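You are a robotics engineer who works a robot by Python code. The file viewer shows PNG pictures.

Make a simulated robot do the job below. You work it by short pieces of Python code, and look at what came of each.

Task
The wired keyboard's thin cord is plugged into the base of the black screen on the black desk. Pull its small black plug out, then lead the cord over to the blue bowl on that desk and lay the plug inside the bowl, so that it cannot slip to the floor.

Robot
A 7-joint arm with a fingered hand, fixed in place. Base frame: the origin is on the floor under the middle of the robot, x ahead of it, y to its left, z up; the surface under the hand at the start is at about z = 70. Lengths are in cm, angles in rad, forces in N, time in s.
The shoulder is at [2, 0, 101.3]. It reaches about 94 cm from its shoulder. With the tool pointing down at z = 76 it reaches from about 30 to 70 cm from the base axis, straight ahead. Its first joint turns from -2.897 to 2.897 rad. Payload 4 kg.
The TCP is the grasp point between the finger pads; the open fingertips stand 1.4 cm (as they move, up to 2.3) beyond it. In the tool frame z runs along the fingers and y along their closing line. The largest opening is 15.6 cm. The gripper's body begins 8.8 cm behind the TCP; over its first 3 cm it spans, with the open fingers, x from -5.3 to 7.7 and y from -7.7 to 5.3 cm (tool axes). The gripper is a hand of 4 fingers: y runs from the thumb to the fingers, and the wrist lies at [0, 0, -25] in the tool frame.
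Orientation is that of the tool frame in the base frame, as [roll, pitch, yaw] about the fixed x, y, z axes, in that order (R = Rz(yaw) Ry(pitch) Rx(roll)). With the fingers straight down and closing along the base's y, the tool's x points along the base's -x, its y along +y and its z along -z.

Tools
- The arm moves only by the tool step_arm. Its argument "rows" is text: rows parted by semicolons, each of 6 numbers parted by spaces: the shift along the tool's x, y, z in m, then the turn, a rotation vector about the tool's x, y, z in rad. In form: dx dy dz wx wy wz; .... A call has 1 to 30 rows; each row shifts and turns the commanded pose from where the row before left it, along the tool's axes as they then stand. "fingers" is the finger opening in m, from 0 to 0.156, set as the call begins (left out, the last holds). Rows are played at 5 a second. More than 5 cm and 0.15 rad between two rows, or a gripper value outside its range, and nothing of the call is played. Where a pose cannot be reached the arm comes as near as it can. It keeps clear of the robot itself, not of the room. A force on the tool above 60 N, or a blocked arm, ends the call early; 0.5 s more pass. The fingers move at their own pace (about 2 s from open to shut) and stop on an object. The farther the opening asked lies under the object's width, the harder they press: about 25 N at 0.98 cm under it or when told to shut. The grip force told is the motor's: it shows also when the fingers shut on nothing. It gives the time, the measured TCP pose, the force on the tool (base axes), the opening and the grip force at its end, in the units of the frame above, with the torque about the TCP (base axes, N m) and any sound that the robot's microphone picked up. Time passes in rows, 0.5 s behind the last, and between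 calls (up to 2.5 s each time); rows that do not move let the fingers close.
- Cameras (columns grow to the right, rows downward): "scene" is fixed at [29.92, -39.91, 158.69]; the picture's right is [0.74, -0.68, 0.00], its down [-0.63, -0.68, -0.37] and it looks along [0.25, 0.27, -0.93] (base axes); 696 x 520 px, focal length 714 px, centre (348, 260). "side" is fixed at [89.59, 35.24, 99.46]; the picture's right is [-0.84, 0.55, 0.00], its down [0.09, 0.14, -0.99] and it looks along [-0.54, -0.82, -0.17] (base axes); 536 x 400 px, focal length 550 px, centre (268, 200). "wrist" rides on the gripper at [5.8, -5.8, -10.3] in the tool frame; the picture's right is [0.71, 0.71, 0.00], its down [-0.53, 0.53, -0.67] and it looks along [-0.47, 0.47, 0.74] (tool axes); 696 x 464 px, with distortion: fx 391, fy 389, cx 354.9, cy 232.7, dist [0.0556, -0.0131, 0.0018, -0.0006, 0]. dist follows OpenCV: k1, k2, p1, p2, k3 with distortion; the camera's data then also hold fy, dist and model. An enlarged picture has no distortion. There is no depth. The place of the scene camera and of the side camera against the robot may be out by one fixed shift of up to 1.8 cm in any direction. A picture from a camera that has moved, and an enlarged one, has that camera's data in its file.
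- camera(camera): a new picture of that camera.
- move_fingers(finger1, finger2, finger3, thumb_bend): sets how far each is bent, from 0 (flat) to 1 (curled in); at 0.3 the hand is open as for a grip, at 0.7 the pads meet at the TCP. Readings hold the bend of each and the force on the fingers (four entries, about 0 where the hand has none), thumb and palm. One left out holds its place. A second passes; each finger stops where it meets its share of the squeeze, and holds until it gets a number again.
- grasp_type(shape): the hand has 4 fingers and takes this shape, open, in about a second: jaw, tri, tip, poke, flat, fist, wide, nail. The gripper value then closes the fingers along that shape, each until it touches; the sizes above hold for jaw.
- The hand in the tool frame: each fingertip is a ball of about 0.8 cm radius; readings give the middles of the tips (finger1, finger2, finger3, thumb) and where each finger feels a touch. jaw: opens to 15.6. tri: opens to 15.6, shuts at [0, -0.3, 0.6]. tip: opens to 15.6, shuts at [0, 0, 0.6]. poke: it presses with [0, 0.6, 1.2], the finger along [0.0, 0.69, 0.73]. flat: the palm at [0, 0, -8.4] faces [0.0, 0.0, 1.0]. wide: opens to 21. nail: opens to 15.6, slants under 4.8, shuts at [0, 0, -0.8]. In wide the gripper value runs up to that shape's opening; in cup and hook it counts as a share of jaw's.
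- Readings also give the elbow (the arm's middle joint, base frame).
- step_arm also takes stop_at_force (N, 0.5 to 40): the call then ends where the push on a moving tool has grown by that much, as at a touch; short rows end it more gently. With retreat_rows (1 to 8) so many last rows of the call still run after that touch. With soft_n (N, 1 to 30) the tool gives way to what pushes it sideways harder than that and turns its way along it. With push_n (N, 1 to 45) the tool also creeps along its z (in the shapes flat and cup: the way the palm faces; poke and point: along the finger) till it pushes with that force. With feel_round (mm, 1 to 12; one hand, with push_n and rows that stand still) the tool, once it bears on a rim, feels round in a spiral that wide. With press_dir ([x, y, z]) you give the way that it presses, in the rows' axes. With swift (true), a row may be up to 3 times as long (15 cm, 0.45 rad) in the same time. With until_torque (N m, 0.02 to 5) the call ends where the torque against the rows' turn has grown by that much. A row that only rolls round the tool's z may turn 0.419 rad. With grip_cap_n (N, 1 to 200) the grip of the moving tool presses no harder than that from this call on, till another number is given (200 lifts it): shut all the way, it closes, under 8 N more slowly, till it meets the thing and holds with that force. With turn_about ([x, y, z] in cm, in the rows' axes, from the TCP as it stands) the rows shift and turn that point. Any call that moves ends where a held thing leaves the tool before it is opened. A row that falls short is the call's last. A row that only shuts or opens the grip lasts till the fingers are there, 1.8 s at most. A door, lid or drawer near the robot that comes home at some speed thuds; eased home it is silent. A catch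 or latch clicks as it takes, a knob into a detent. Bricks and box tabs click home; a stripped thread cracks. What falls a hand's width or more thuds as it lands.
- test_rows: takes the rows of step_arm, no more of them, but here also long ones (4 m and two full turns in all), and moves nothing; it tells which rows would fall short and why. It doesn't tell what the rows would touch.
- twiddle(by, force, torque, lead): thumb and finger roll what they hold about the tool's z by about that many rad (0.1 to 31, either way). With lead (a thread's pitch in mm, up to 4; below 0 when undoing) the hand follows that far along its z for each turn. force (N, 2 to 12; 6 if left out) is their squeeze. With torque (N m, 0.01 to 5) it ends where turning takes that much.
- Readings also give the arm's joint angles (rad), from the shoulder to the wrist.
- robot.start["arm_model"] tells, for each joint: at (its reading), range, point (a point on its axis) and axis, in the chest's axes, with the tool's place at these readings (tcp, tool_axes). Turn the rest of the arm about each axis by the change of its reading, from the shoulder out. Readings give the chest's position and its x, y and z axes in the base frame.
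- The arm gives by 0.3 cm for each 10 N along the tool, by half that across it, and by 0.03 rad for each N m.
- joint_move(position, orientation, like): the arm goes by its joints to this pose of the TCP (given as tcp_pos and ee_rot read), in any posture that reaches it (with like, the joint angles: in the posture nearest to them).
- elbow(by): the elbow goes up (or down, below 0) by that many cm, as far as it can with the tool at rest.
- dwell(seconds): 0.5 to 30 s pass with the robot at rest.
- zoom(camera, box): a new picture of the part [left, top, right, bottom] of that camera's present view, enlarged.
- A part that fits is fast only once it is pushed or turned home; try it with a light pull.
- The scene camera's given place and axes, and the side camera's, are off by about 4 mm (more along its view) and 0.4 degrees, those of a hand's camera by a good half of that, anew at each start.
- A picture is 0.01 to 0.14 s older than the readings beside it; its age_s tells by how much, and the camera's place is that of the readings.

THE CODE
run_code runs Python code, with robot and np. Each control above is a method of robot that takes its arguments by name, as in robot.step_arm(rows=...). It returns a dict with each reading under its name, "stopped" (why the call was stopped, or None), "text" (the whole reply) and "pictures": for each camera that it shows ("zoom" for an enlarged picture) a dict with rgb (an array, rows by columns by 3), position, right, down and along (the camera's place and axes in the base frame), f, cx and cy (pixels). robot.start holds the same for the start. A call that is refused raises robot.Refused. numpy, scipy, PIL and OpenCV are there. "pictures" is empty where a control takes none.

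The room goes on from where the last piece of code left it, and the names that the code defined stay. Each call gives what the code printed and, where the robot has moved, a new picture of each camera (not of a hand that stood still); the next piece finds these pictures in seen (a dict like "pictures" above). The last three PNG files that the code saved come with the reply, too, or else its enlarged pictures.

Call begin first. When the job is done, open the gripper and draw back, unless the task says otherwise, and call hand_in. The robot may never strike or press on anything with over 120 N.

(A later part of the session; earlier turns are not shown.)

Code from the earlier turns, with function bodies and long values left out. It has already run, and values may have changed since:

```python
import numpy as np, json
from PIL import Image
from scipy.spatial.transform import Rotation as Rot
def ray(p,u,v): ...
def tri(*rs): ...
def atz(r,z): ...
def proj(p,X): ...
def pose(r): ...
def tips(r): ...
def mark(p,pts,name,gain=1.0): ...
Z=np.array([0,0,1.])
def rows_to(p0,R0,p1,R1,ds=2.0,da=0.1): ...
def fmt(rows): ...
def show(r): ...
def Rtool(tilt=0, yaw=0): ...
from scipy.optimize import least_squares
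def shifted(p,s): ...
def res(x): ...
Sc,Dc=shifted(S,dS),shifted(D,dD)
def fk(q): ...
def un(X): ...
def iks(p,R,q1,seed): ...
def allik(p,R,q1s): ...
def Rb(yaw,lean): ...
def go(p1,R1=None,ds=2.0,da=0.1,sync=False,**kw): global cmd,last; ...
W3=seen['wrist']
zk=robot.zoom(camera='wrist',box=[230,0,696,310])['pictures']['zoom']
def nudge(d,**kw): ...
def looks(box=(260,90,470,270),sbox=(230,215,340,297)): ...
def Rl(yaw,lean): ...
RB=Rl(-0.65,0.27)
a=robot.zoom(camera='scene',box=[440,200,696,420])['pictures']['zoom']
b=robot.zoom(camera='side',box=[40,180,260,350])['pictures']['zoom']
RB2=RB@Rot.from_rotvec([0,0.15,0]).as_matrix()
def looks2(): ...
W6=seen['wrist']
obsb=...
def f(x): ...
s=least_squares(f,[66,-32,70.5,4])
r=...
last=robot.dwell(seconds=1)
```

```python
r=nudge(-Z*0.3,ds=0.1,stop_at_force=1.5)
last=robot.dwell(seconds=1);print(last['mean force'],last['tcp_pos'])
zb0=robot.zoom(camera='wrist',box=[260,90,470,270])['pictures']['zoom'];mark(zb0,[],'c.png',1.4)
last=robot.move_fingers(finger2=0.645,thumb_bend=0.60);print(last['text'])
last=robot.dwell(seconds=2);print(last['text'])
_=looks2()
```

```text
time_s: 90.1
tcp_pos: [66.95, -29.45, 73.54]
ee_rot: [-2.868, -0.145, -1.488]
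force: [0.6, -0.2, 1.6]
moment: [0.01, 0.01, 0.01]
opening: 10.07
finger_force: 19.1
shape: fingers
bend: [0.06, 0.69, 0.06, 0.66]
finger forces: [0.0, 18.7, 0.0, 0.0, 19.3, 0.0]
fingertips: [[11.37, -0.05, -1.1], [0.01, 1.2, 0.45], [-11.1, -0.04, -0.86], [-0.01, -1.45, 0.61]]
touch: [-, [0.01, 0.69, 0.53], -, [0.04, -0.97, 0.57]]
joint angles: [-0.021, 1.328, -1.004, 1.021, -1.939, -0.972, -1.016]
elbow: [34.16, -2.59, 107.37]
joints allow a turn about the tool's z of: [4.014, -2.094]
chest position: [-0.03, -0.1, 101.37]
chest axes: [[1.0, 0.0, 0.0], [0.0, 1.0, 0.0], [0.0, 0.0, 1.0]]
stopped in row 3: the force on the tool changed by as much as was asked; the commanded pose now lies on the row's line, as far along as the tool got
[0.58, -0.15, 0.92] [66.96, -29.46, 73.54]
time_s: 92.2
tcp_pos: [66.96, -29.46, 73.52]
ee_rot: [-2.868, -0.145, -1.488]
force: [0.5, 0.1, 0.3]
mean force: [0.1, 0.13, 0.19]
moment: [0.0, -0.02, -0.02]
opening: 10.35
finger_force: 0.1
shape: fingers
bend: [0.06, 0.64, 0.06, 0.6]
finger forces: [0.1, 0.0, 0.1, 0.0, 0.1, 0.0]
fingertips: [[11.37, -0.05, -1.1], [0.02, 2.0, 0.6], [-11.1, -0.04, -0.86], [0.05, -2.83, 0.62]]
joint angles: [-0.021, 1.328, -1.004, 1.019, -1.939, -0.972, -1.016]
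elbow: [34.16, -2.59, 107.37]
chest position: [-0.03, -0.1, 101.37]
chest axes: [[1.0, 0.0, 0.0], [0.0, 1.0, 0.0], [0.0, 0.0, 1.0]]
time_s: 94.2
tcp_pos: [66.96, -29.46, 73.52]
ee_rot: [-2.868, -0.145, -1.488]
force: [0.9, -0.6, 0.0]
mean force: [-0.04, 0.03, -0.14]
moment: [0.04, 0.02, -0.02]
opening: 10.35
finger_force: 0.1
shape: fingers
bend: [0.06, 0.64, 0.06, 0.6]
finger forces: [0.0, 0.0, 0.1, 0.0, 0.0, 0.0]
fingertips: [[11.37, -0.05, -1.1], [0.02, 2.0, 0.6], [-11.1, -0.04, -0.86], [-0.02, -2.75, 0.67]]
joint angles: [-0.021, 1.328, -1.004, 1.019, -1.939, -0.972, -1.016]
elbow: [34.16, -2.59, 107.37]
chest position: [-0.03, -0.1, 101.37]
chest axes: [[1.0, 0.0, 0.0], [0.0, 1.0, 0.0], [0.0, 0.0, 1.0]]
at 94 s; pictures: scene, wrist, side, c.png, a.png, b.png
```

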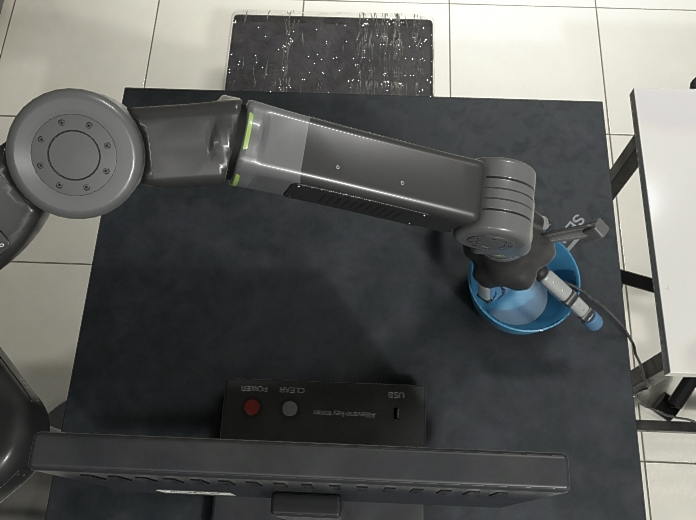

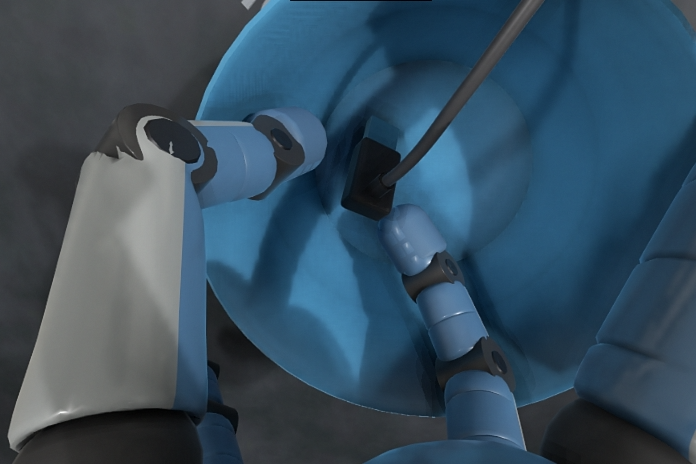

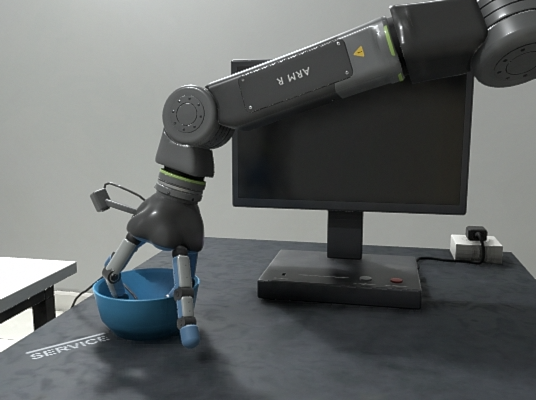

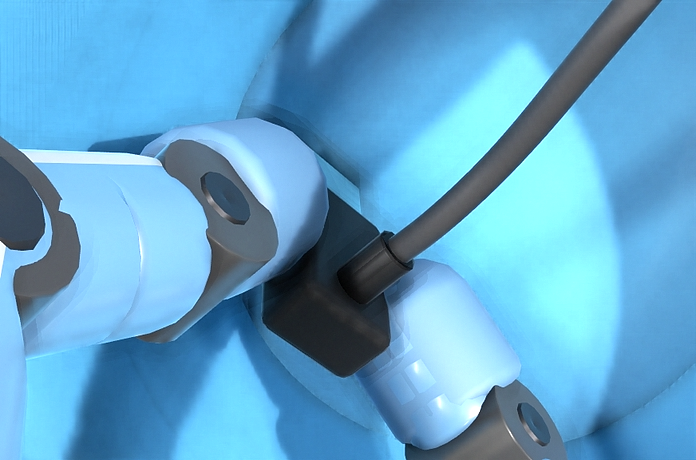

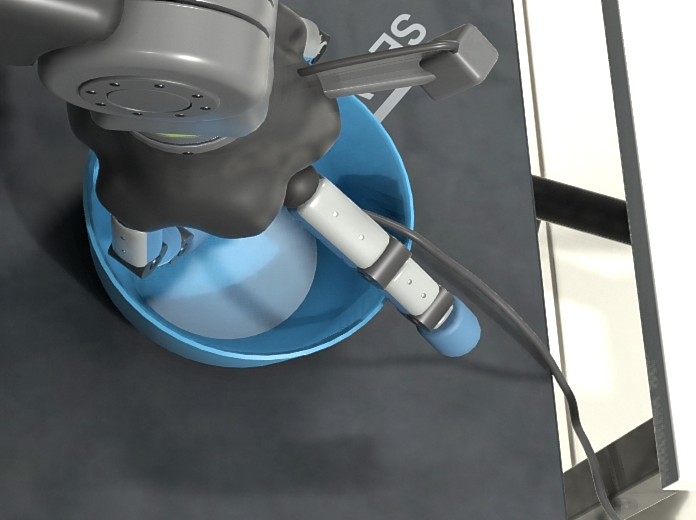

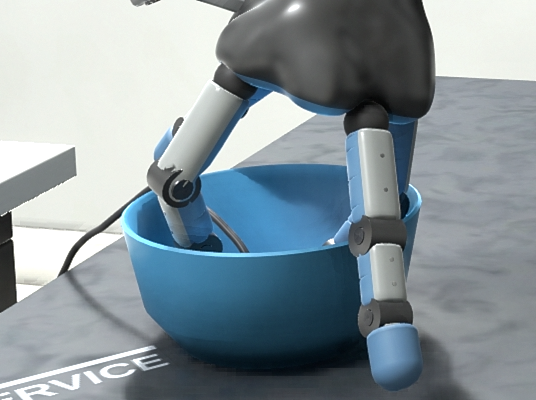

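```python
cmd=list(pose(last))
r=nudge(Z*2.0,ds=0.3,stop_at_force=3)
last=robot.dwell(seconds=3)
zz=robot.zoom(camera='wrist',box=[250,20,550,220])['pictures']['zoom'];mark(zz,[],'c.png',1.2)
```

```text
{'stopped': None, 'time_s': 96.2, 'tcp_pos': [67.22, -29.43, 75.42], 'ee_rot': [-2.868, -0.145, -1.49], 'force': [0.4, 0.2, -0.2], 'moment': [0.0, 0.02, 0.02], 'opening': 10.35, 'finger_force': 0.0, 'finger forces': [0.0, 0.0, 0.0, 0.0, 0.0, 0.0], 'elbow': [33.98, -2.19, 108.0], 'joint angles': [-0.023, 1.304, -1.019, 1.016, -1.955, -1.002, -1.004]}
at 99 s; pictures: scene, wrist, side, c.png
```

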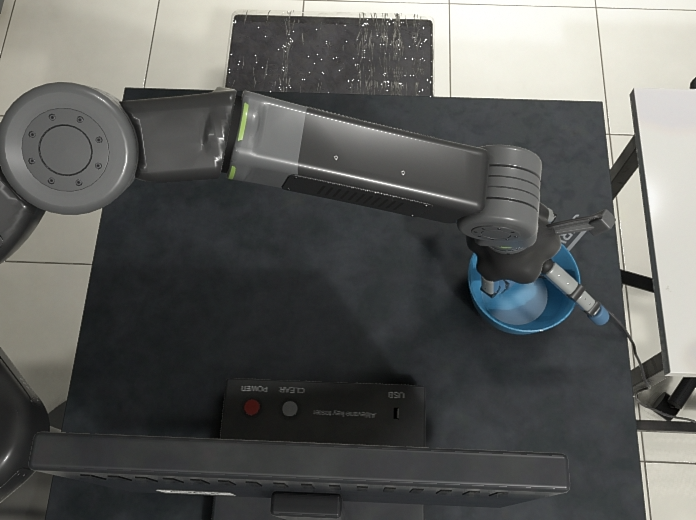

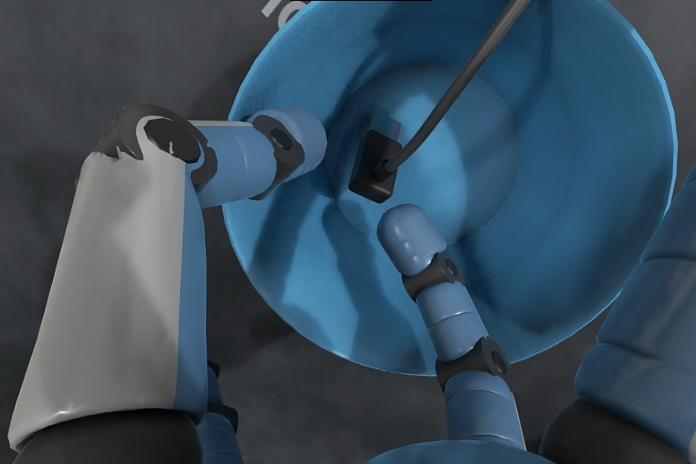

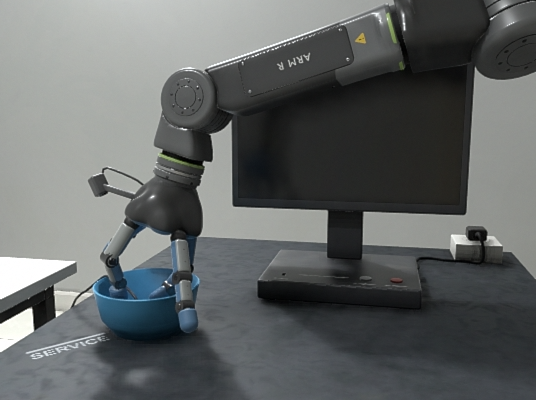

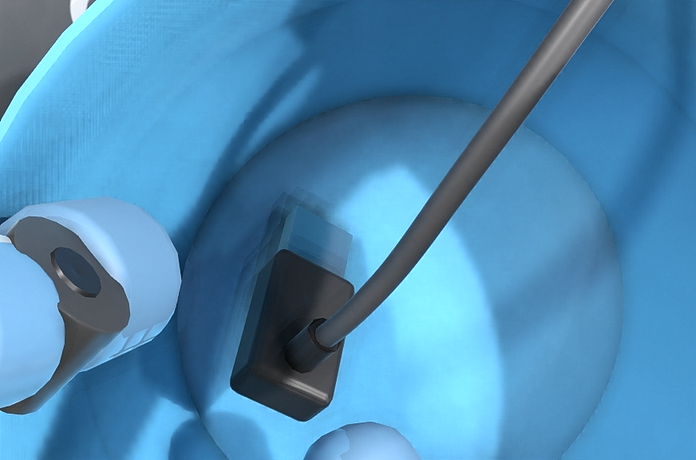

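```python
r=nudge(Z*9.0,ds=0.6,stop_at_force=3)
last=robot.dwell(seconds=1)
za_=robot.zoom(camera='wrist',box=[280,0,580,200])['pictures']['zoom'];mark(za_,[],'a.png',1.1)
last=robot.dwell(seconds=30);print(last['text'])
zb_=robot.zoom(camera='wrist',box=[280,0,580,200])['pictures']['zoom'];mark(zb_,[],'b.png',1.1)
```

```text
{'stopped': None, 'time_s': 103.4, 'tcp_pos': [67.02, -29.42, 84.48], 'ee_rot': [-2.868, -0.145, -1.49], 'force': [0.3, -0.3, -0.1], 'moment': [0.0, -0.01, 0.03], 'opening': 10.35, 'finger_force': 0.2, 'finger forces': [0.0, 0.0, 0.1, 0.0, 0.0, 0.0], 'elbow': [32.86, -2.17, 112.14], 'joint angles': [-0.038, 1.185, -1.087, 1.0, -2.023, -1.133, -0.96]}
time_s: 134.4
tcp_pos: [67.03, -29.41, 84.47]
ee_rot: [-2.868, -0.145, -1.488]
force: [-1.0, -0.1, 0.7]
mean force: [-0.05, 0.02, 0.0]
moment: [-0.01, -0.01, 0.04]
opening: 10.35
finger_force: 0.0
shape: fingers
bend: [0.06, 0.64, 0.06, 0.6]
finger forces: [0.0, 0.1, 0.1, 0.1, 0.0, 0.1]
fingertips: [[11.37, -0.05, -1.1], [0.02, 2.0, 0.6], [-11.1, -0.04, -0.86], [-0.02, -2.75, 0.67]]
joint angles: [-0.038, 1.185, -1.087, 1.0, -2.023, -1.133, -0.96]
elbow: [32.86, -2.17, 112.14]
chest position: [-0.03, -0.1, 101.37]
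chest axes: [[1.0, 0.0, 0.0], [0.0, 1.0, 0.0], [0.0, 0.0, 1.0]]
at 134 s; pictures: scene, wrist, side, a.png, b.png
```

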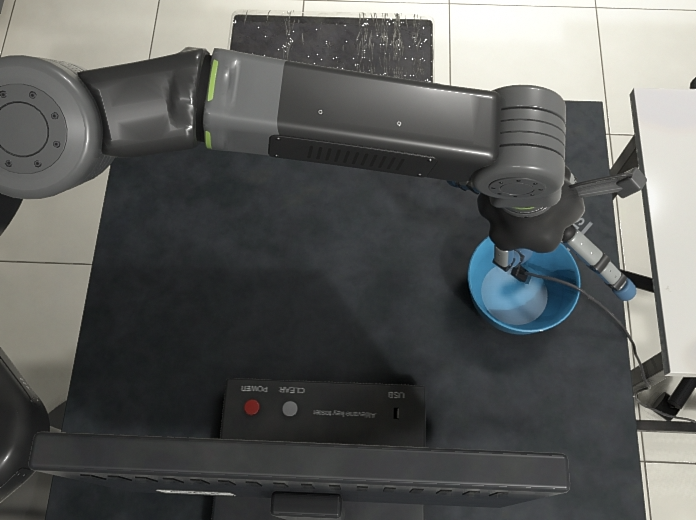

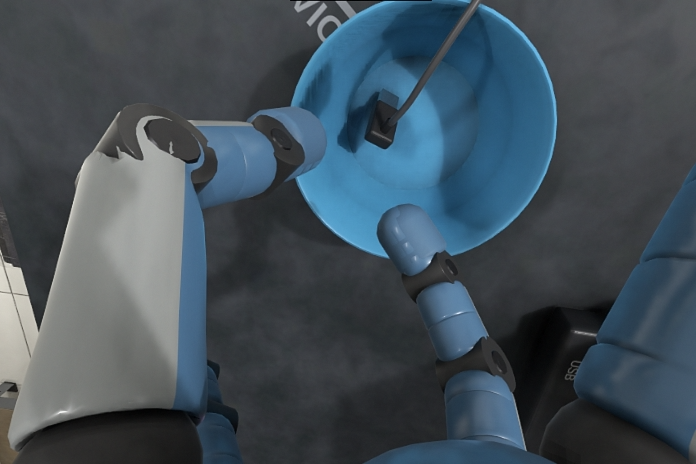

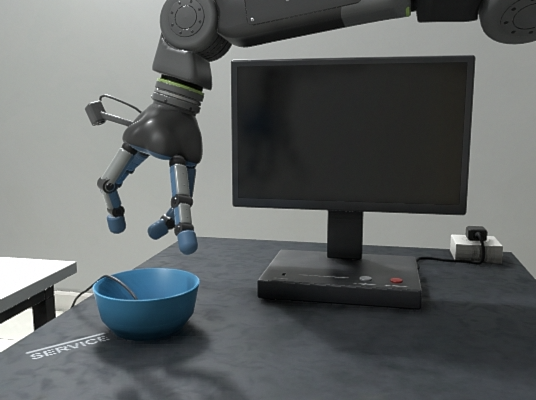

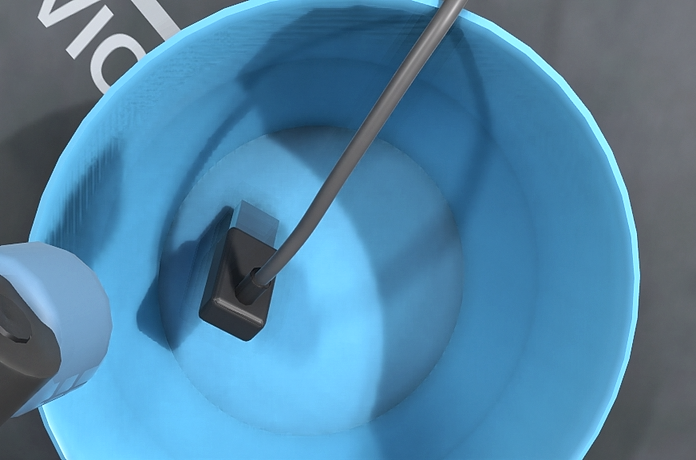

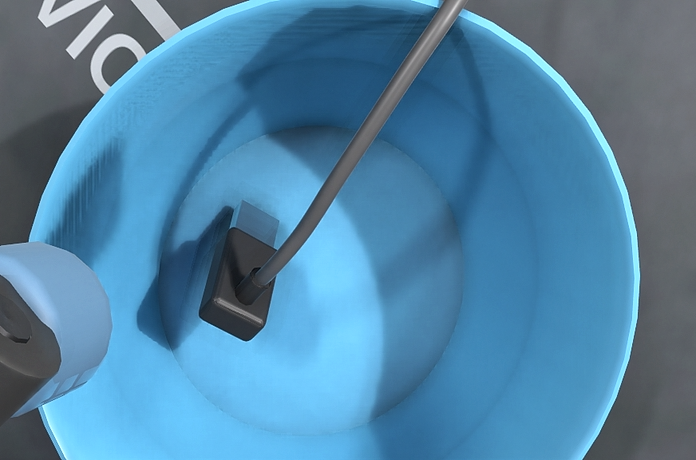

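```python
r=go([66,-26,96],Rb(-0.2,0.4),ds=1.2,stop_at_force=5,sync=True)
last=robot.grasp_type(shape='tip')
r=go([72,-28,98],Rb(1.15,0.5),fingers=0.13,sync=True)
last=robot.dwell(seconds=1)
zk2=robot.zoom(camera='wrist',box=[230,0,696,310])['pictures']['zoom']
Image.fromarray(np.vstack([zk['rgb'],zk2['rgb']]).astype(np.uint8)).save('a.png')
```

```text
{'stopped': None, 'time_s': 139.8, 'tcp_pos': [66.2, -26.0, 96.07], 'ee_rot': [-2.93, -0.343, -1.033], 'force': [-0.3, -0.4, 0.3], 'moment': [0.02, 0.04, 0.02], 'opening': 10.35, 'finger_force': 0.0, 'finger forces': [0.0, 0.0, 0.0, 0.0, 0.0, 0.0], 'elbow': [29.63, 2.32, 118.9], 'joint angles': [-0.204, 0.958, -1.159, 1.147, -2.155, -1.131, -1.395]}
{'stopped': None, 'time_s': 144.4, 'tcp_pos': [71.95, -27.94, 97.91], 'ee_rot': [2.759, -0.33, 0.424], 'force': [-1.2, 0.4, 0.8], 'moment': [0.01, 0.0, -0.01], 'opening': 13.01, 'finger_force': 0.0, 'finger forces': [0.0, 0.0, 0.0, 0.1, 0.1, 0.0], 'elbow': [30.78, -2.81, 116.91], 'joint angles': [-0.009, 1.002, -0.962, 0.836, -2.279, -1.084, -2.601]}
at 145 s; pictures: scene, wrist, side, a.png
```

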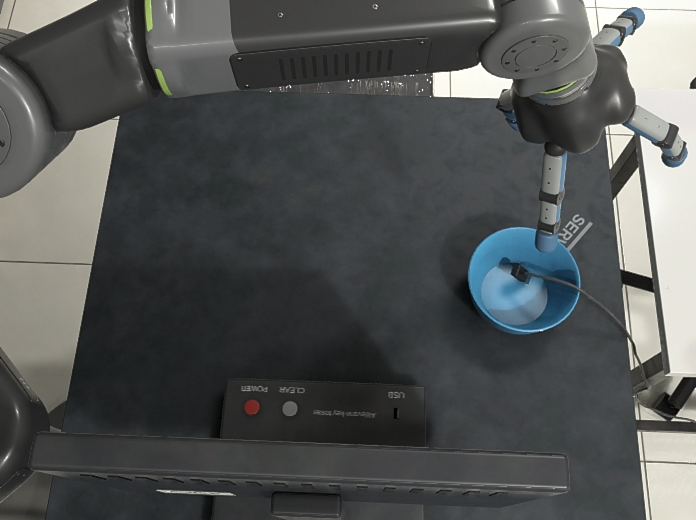

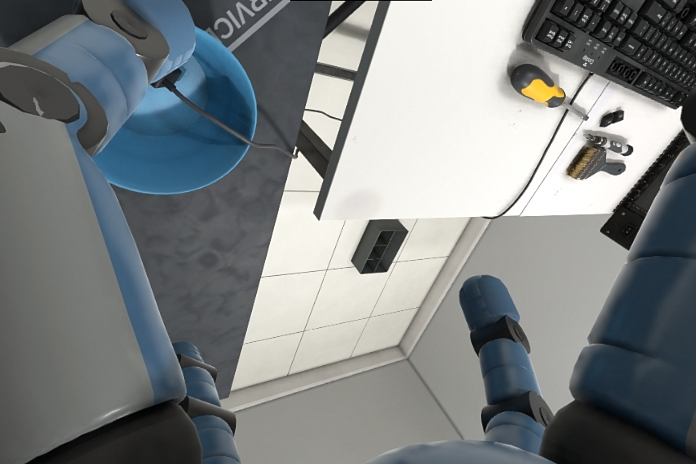

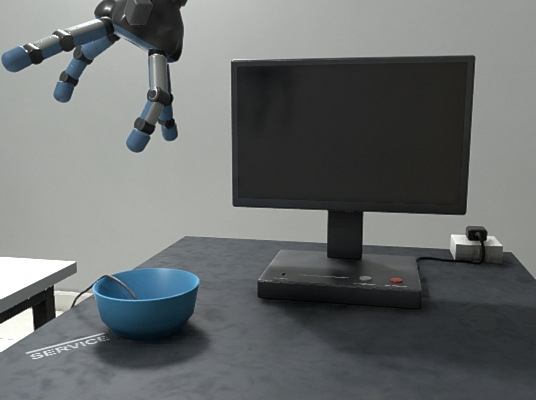

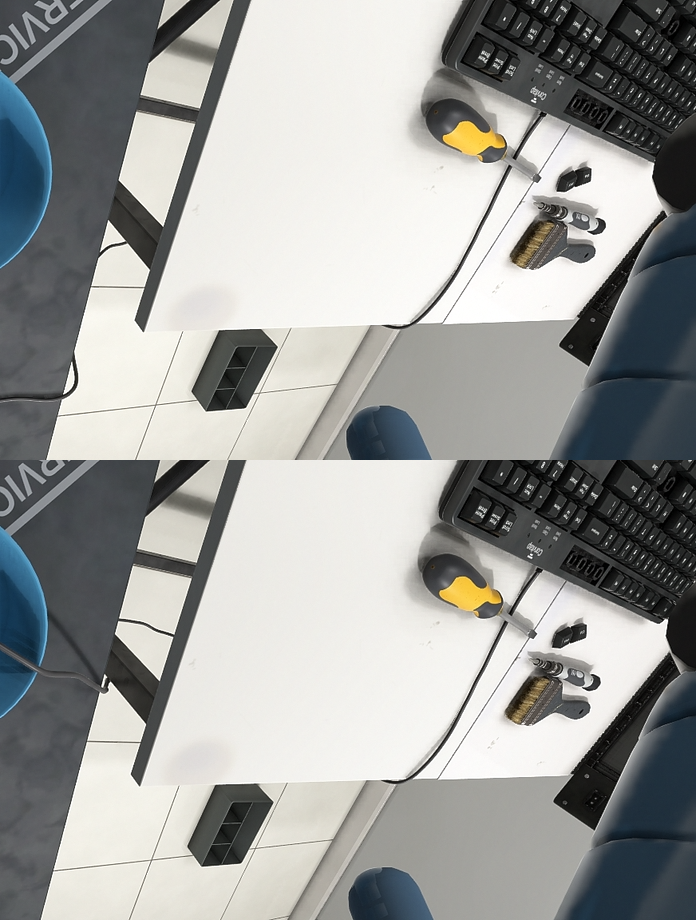

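```python
za0=robot.zoom(camera='scene',box=[455,215,655,365])['pictures']['zoom']
r=go([56,-12,98],Rb(0.4,0.15),ds=1.5,sync=True,fingers=0.156)
last=robot.dwell(seconds=30);show(last)
za1=robot.zoom(camera='scene',box=[455,215,655,365])['pictures']['zoom']
Image.fromarray(np.hstack([za0['rgb'],za1['rgb']]).astype(np.uint8)).save('a.png')
```

```text
{'stopped': None, 'time_s': 149.1, 'tcp_pos': [55.89, -12.13, 98.07], 'ee_rot': [3.134, -0.15, -0.394], 'force': [-0.4, -0.2, 0.1], 'moment': [-0.04, -0.01, 0.02], 'opening': 15.46, 'finger_force': 0.0, 'finger forces': [0.0, 0.0, 0.1, 0.1, 0.1, 0.0], 'elbow': [22.46, 10.14, 124.89], 'joint angles': [-0.62, 0.731, -1.271, 1.484, -2.407, -1.293, -1.852]}
{'stopped': None, 'time_s': 179.1, 'tcp_pos': [55.91, -12.13, 98.06], 'ee_rot': [3.134, -0.15, -0.392], 'force': [-0.5, -1.1, -0.2], 'moment': [0.0, -0.02, 0.0], 'opening': 15.46, 'finger_force': 0.0, 'finger forces': [0.0, 0.0, 0.1, 0.0, 0.0, 0.0], 'elbow': [22.64, 10.25, 124.84], 'joint angles': [-0.618, 0.733, -1.271, 1.482, -2.407, -1.295, -1.854]}
at 179 s; pictures: scene, wrist, side, a.png
```

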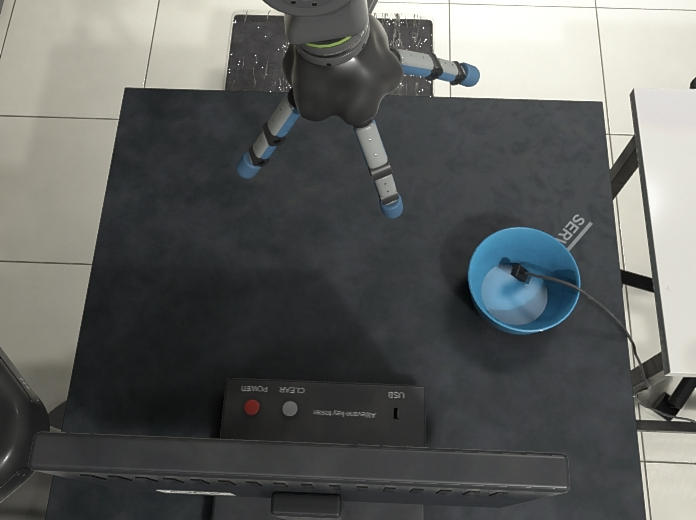

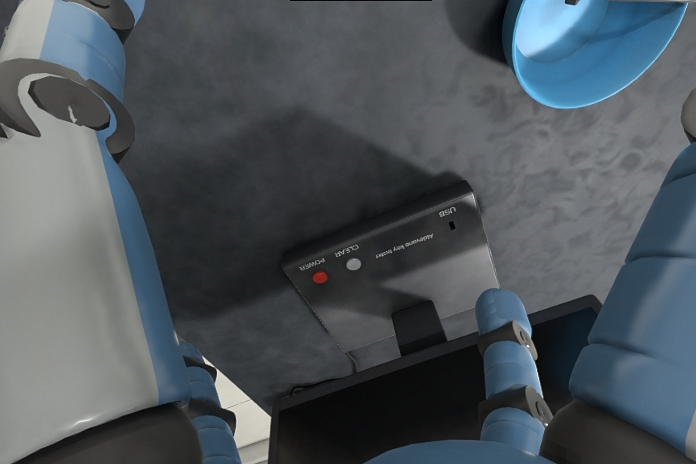

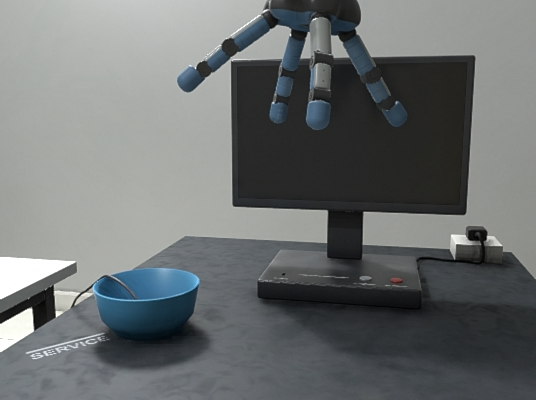

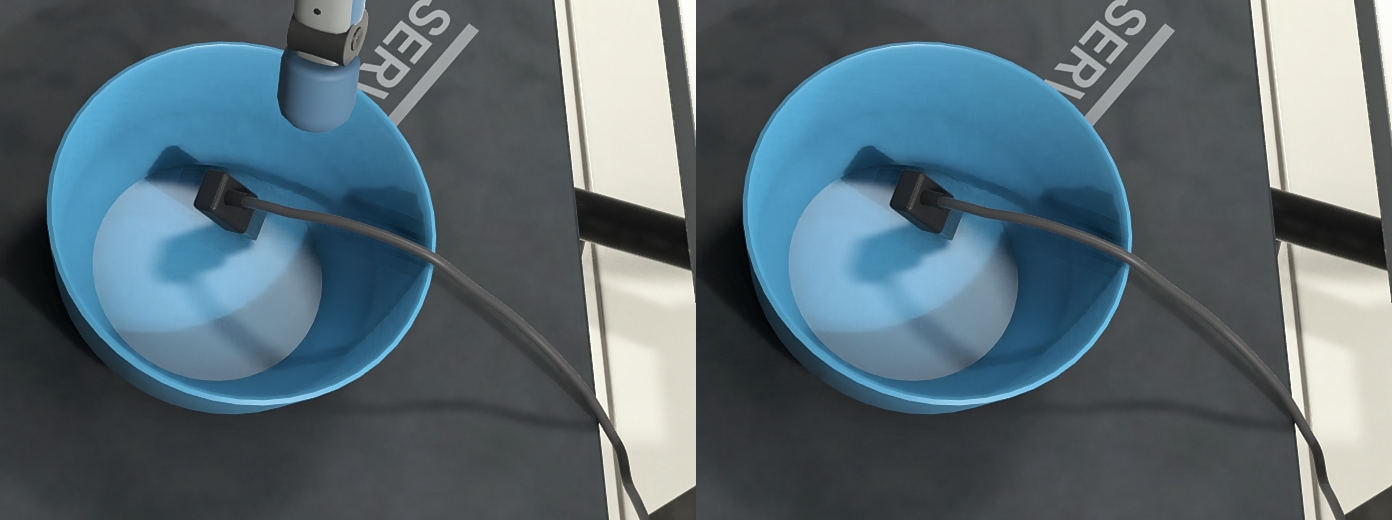

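Request:
hand_in()

```text
Handed in.
```

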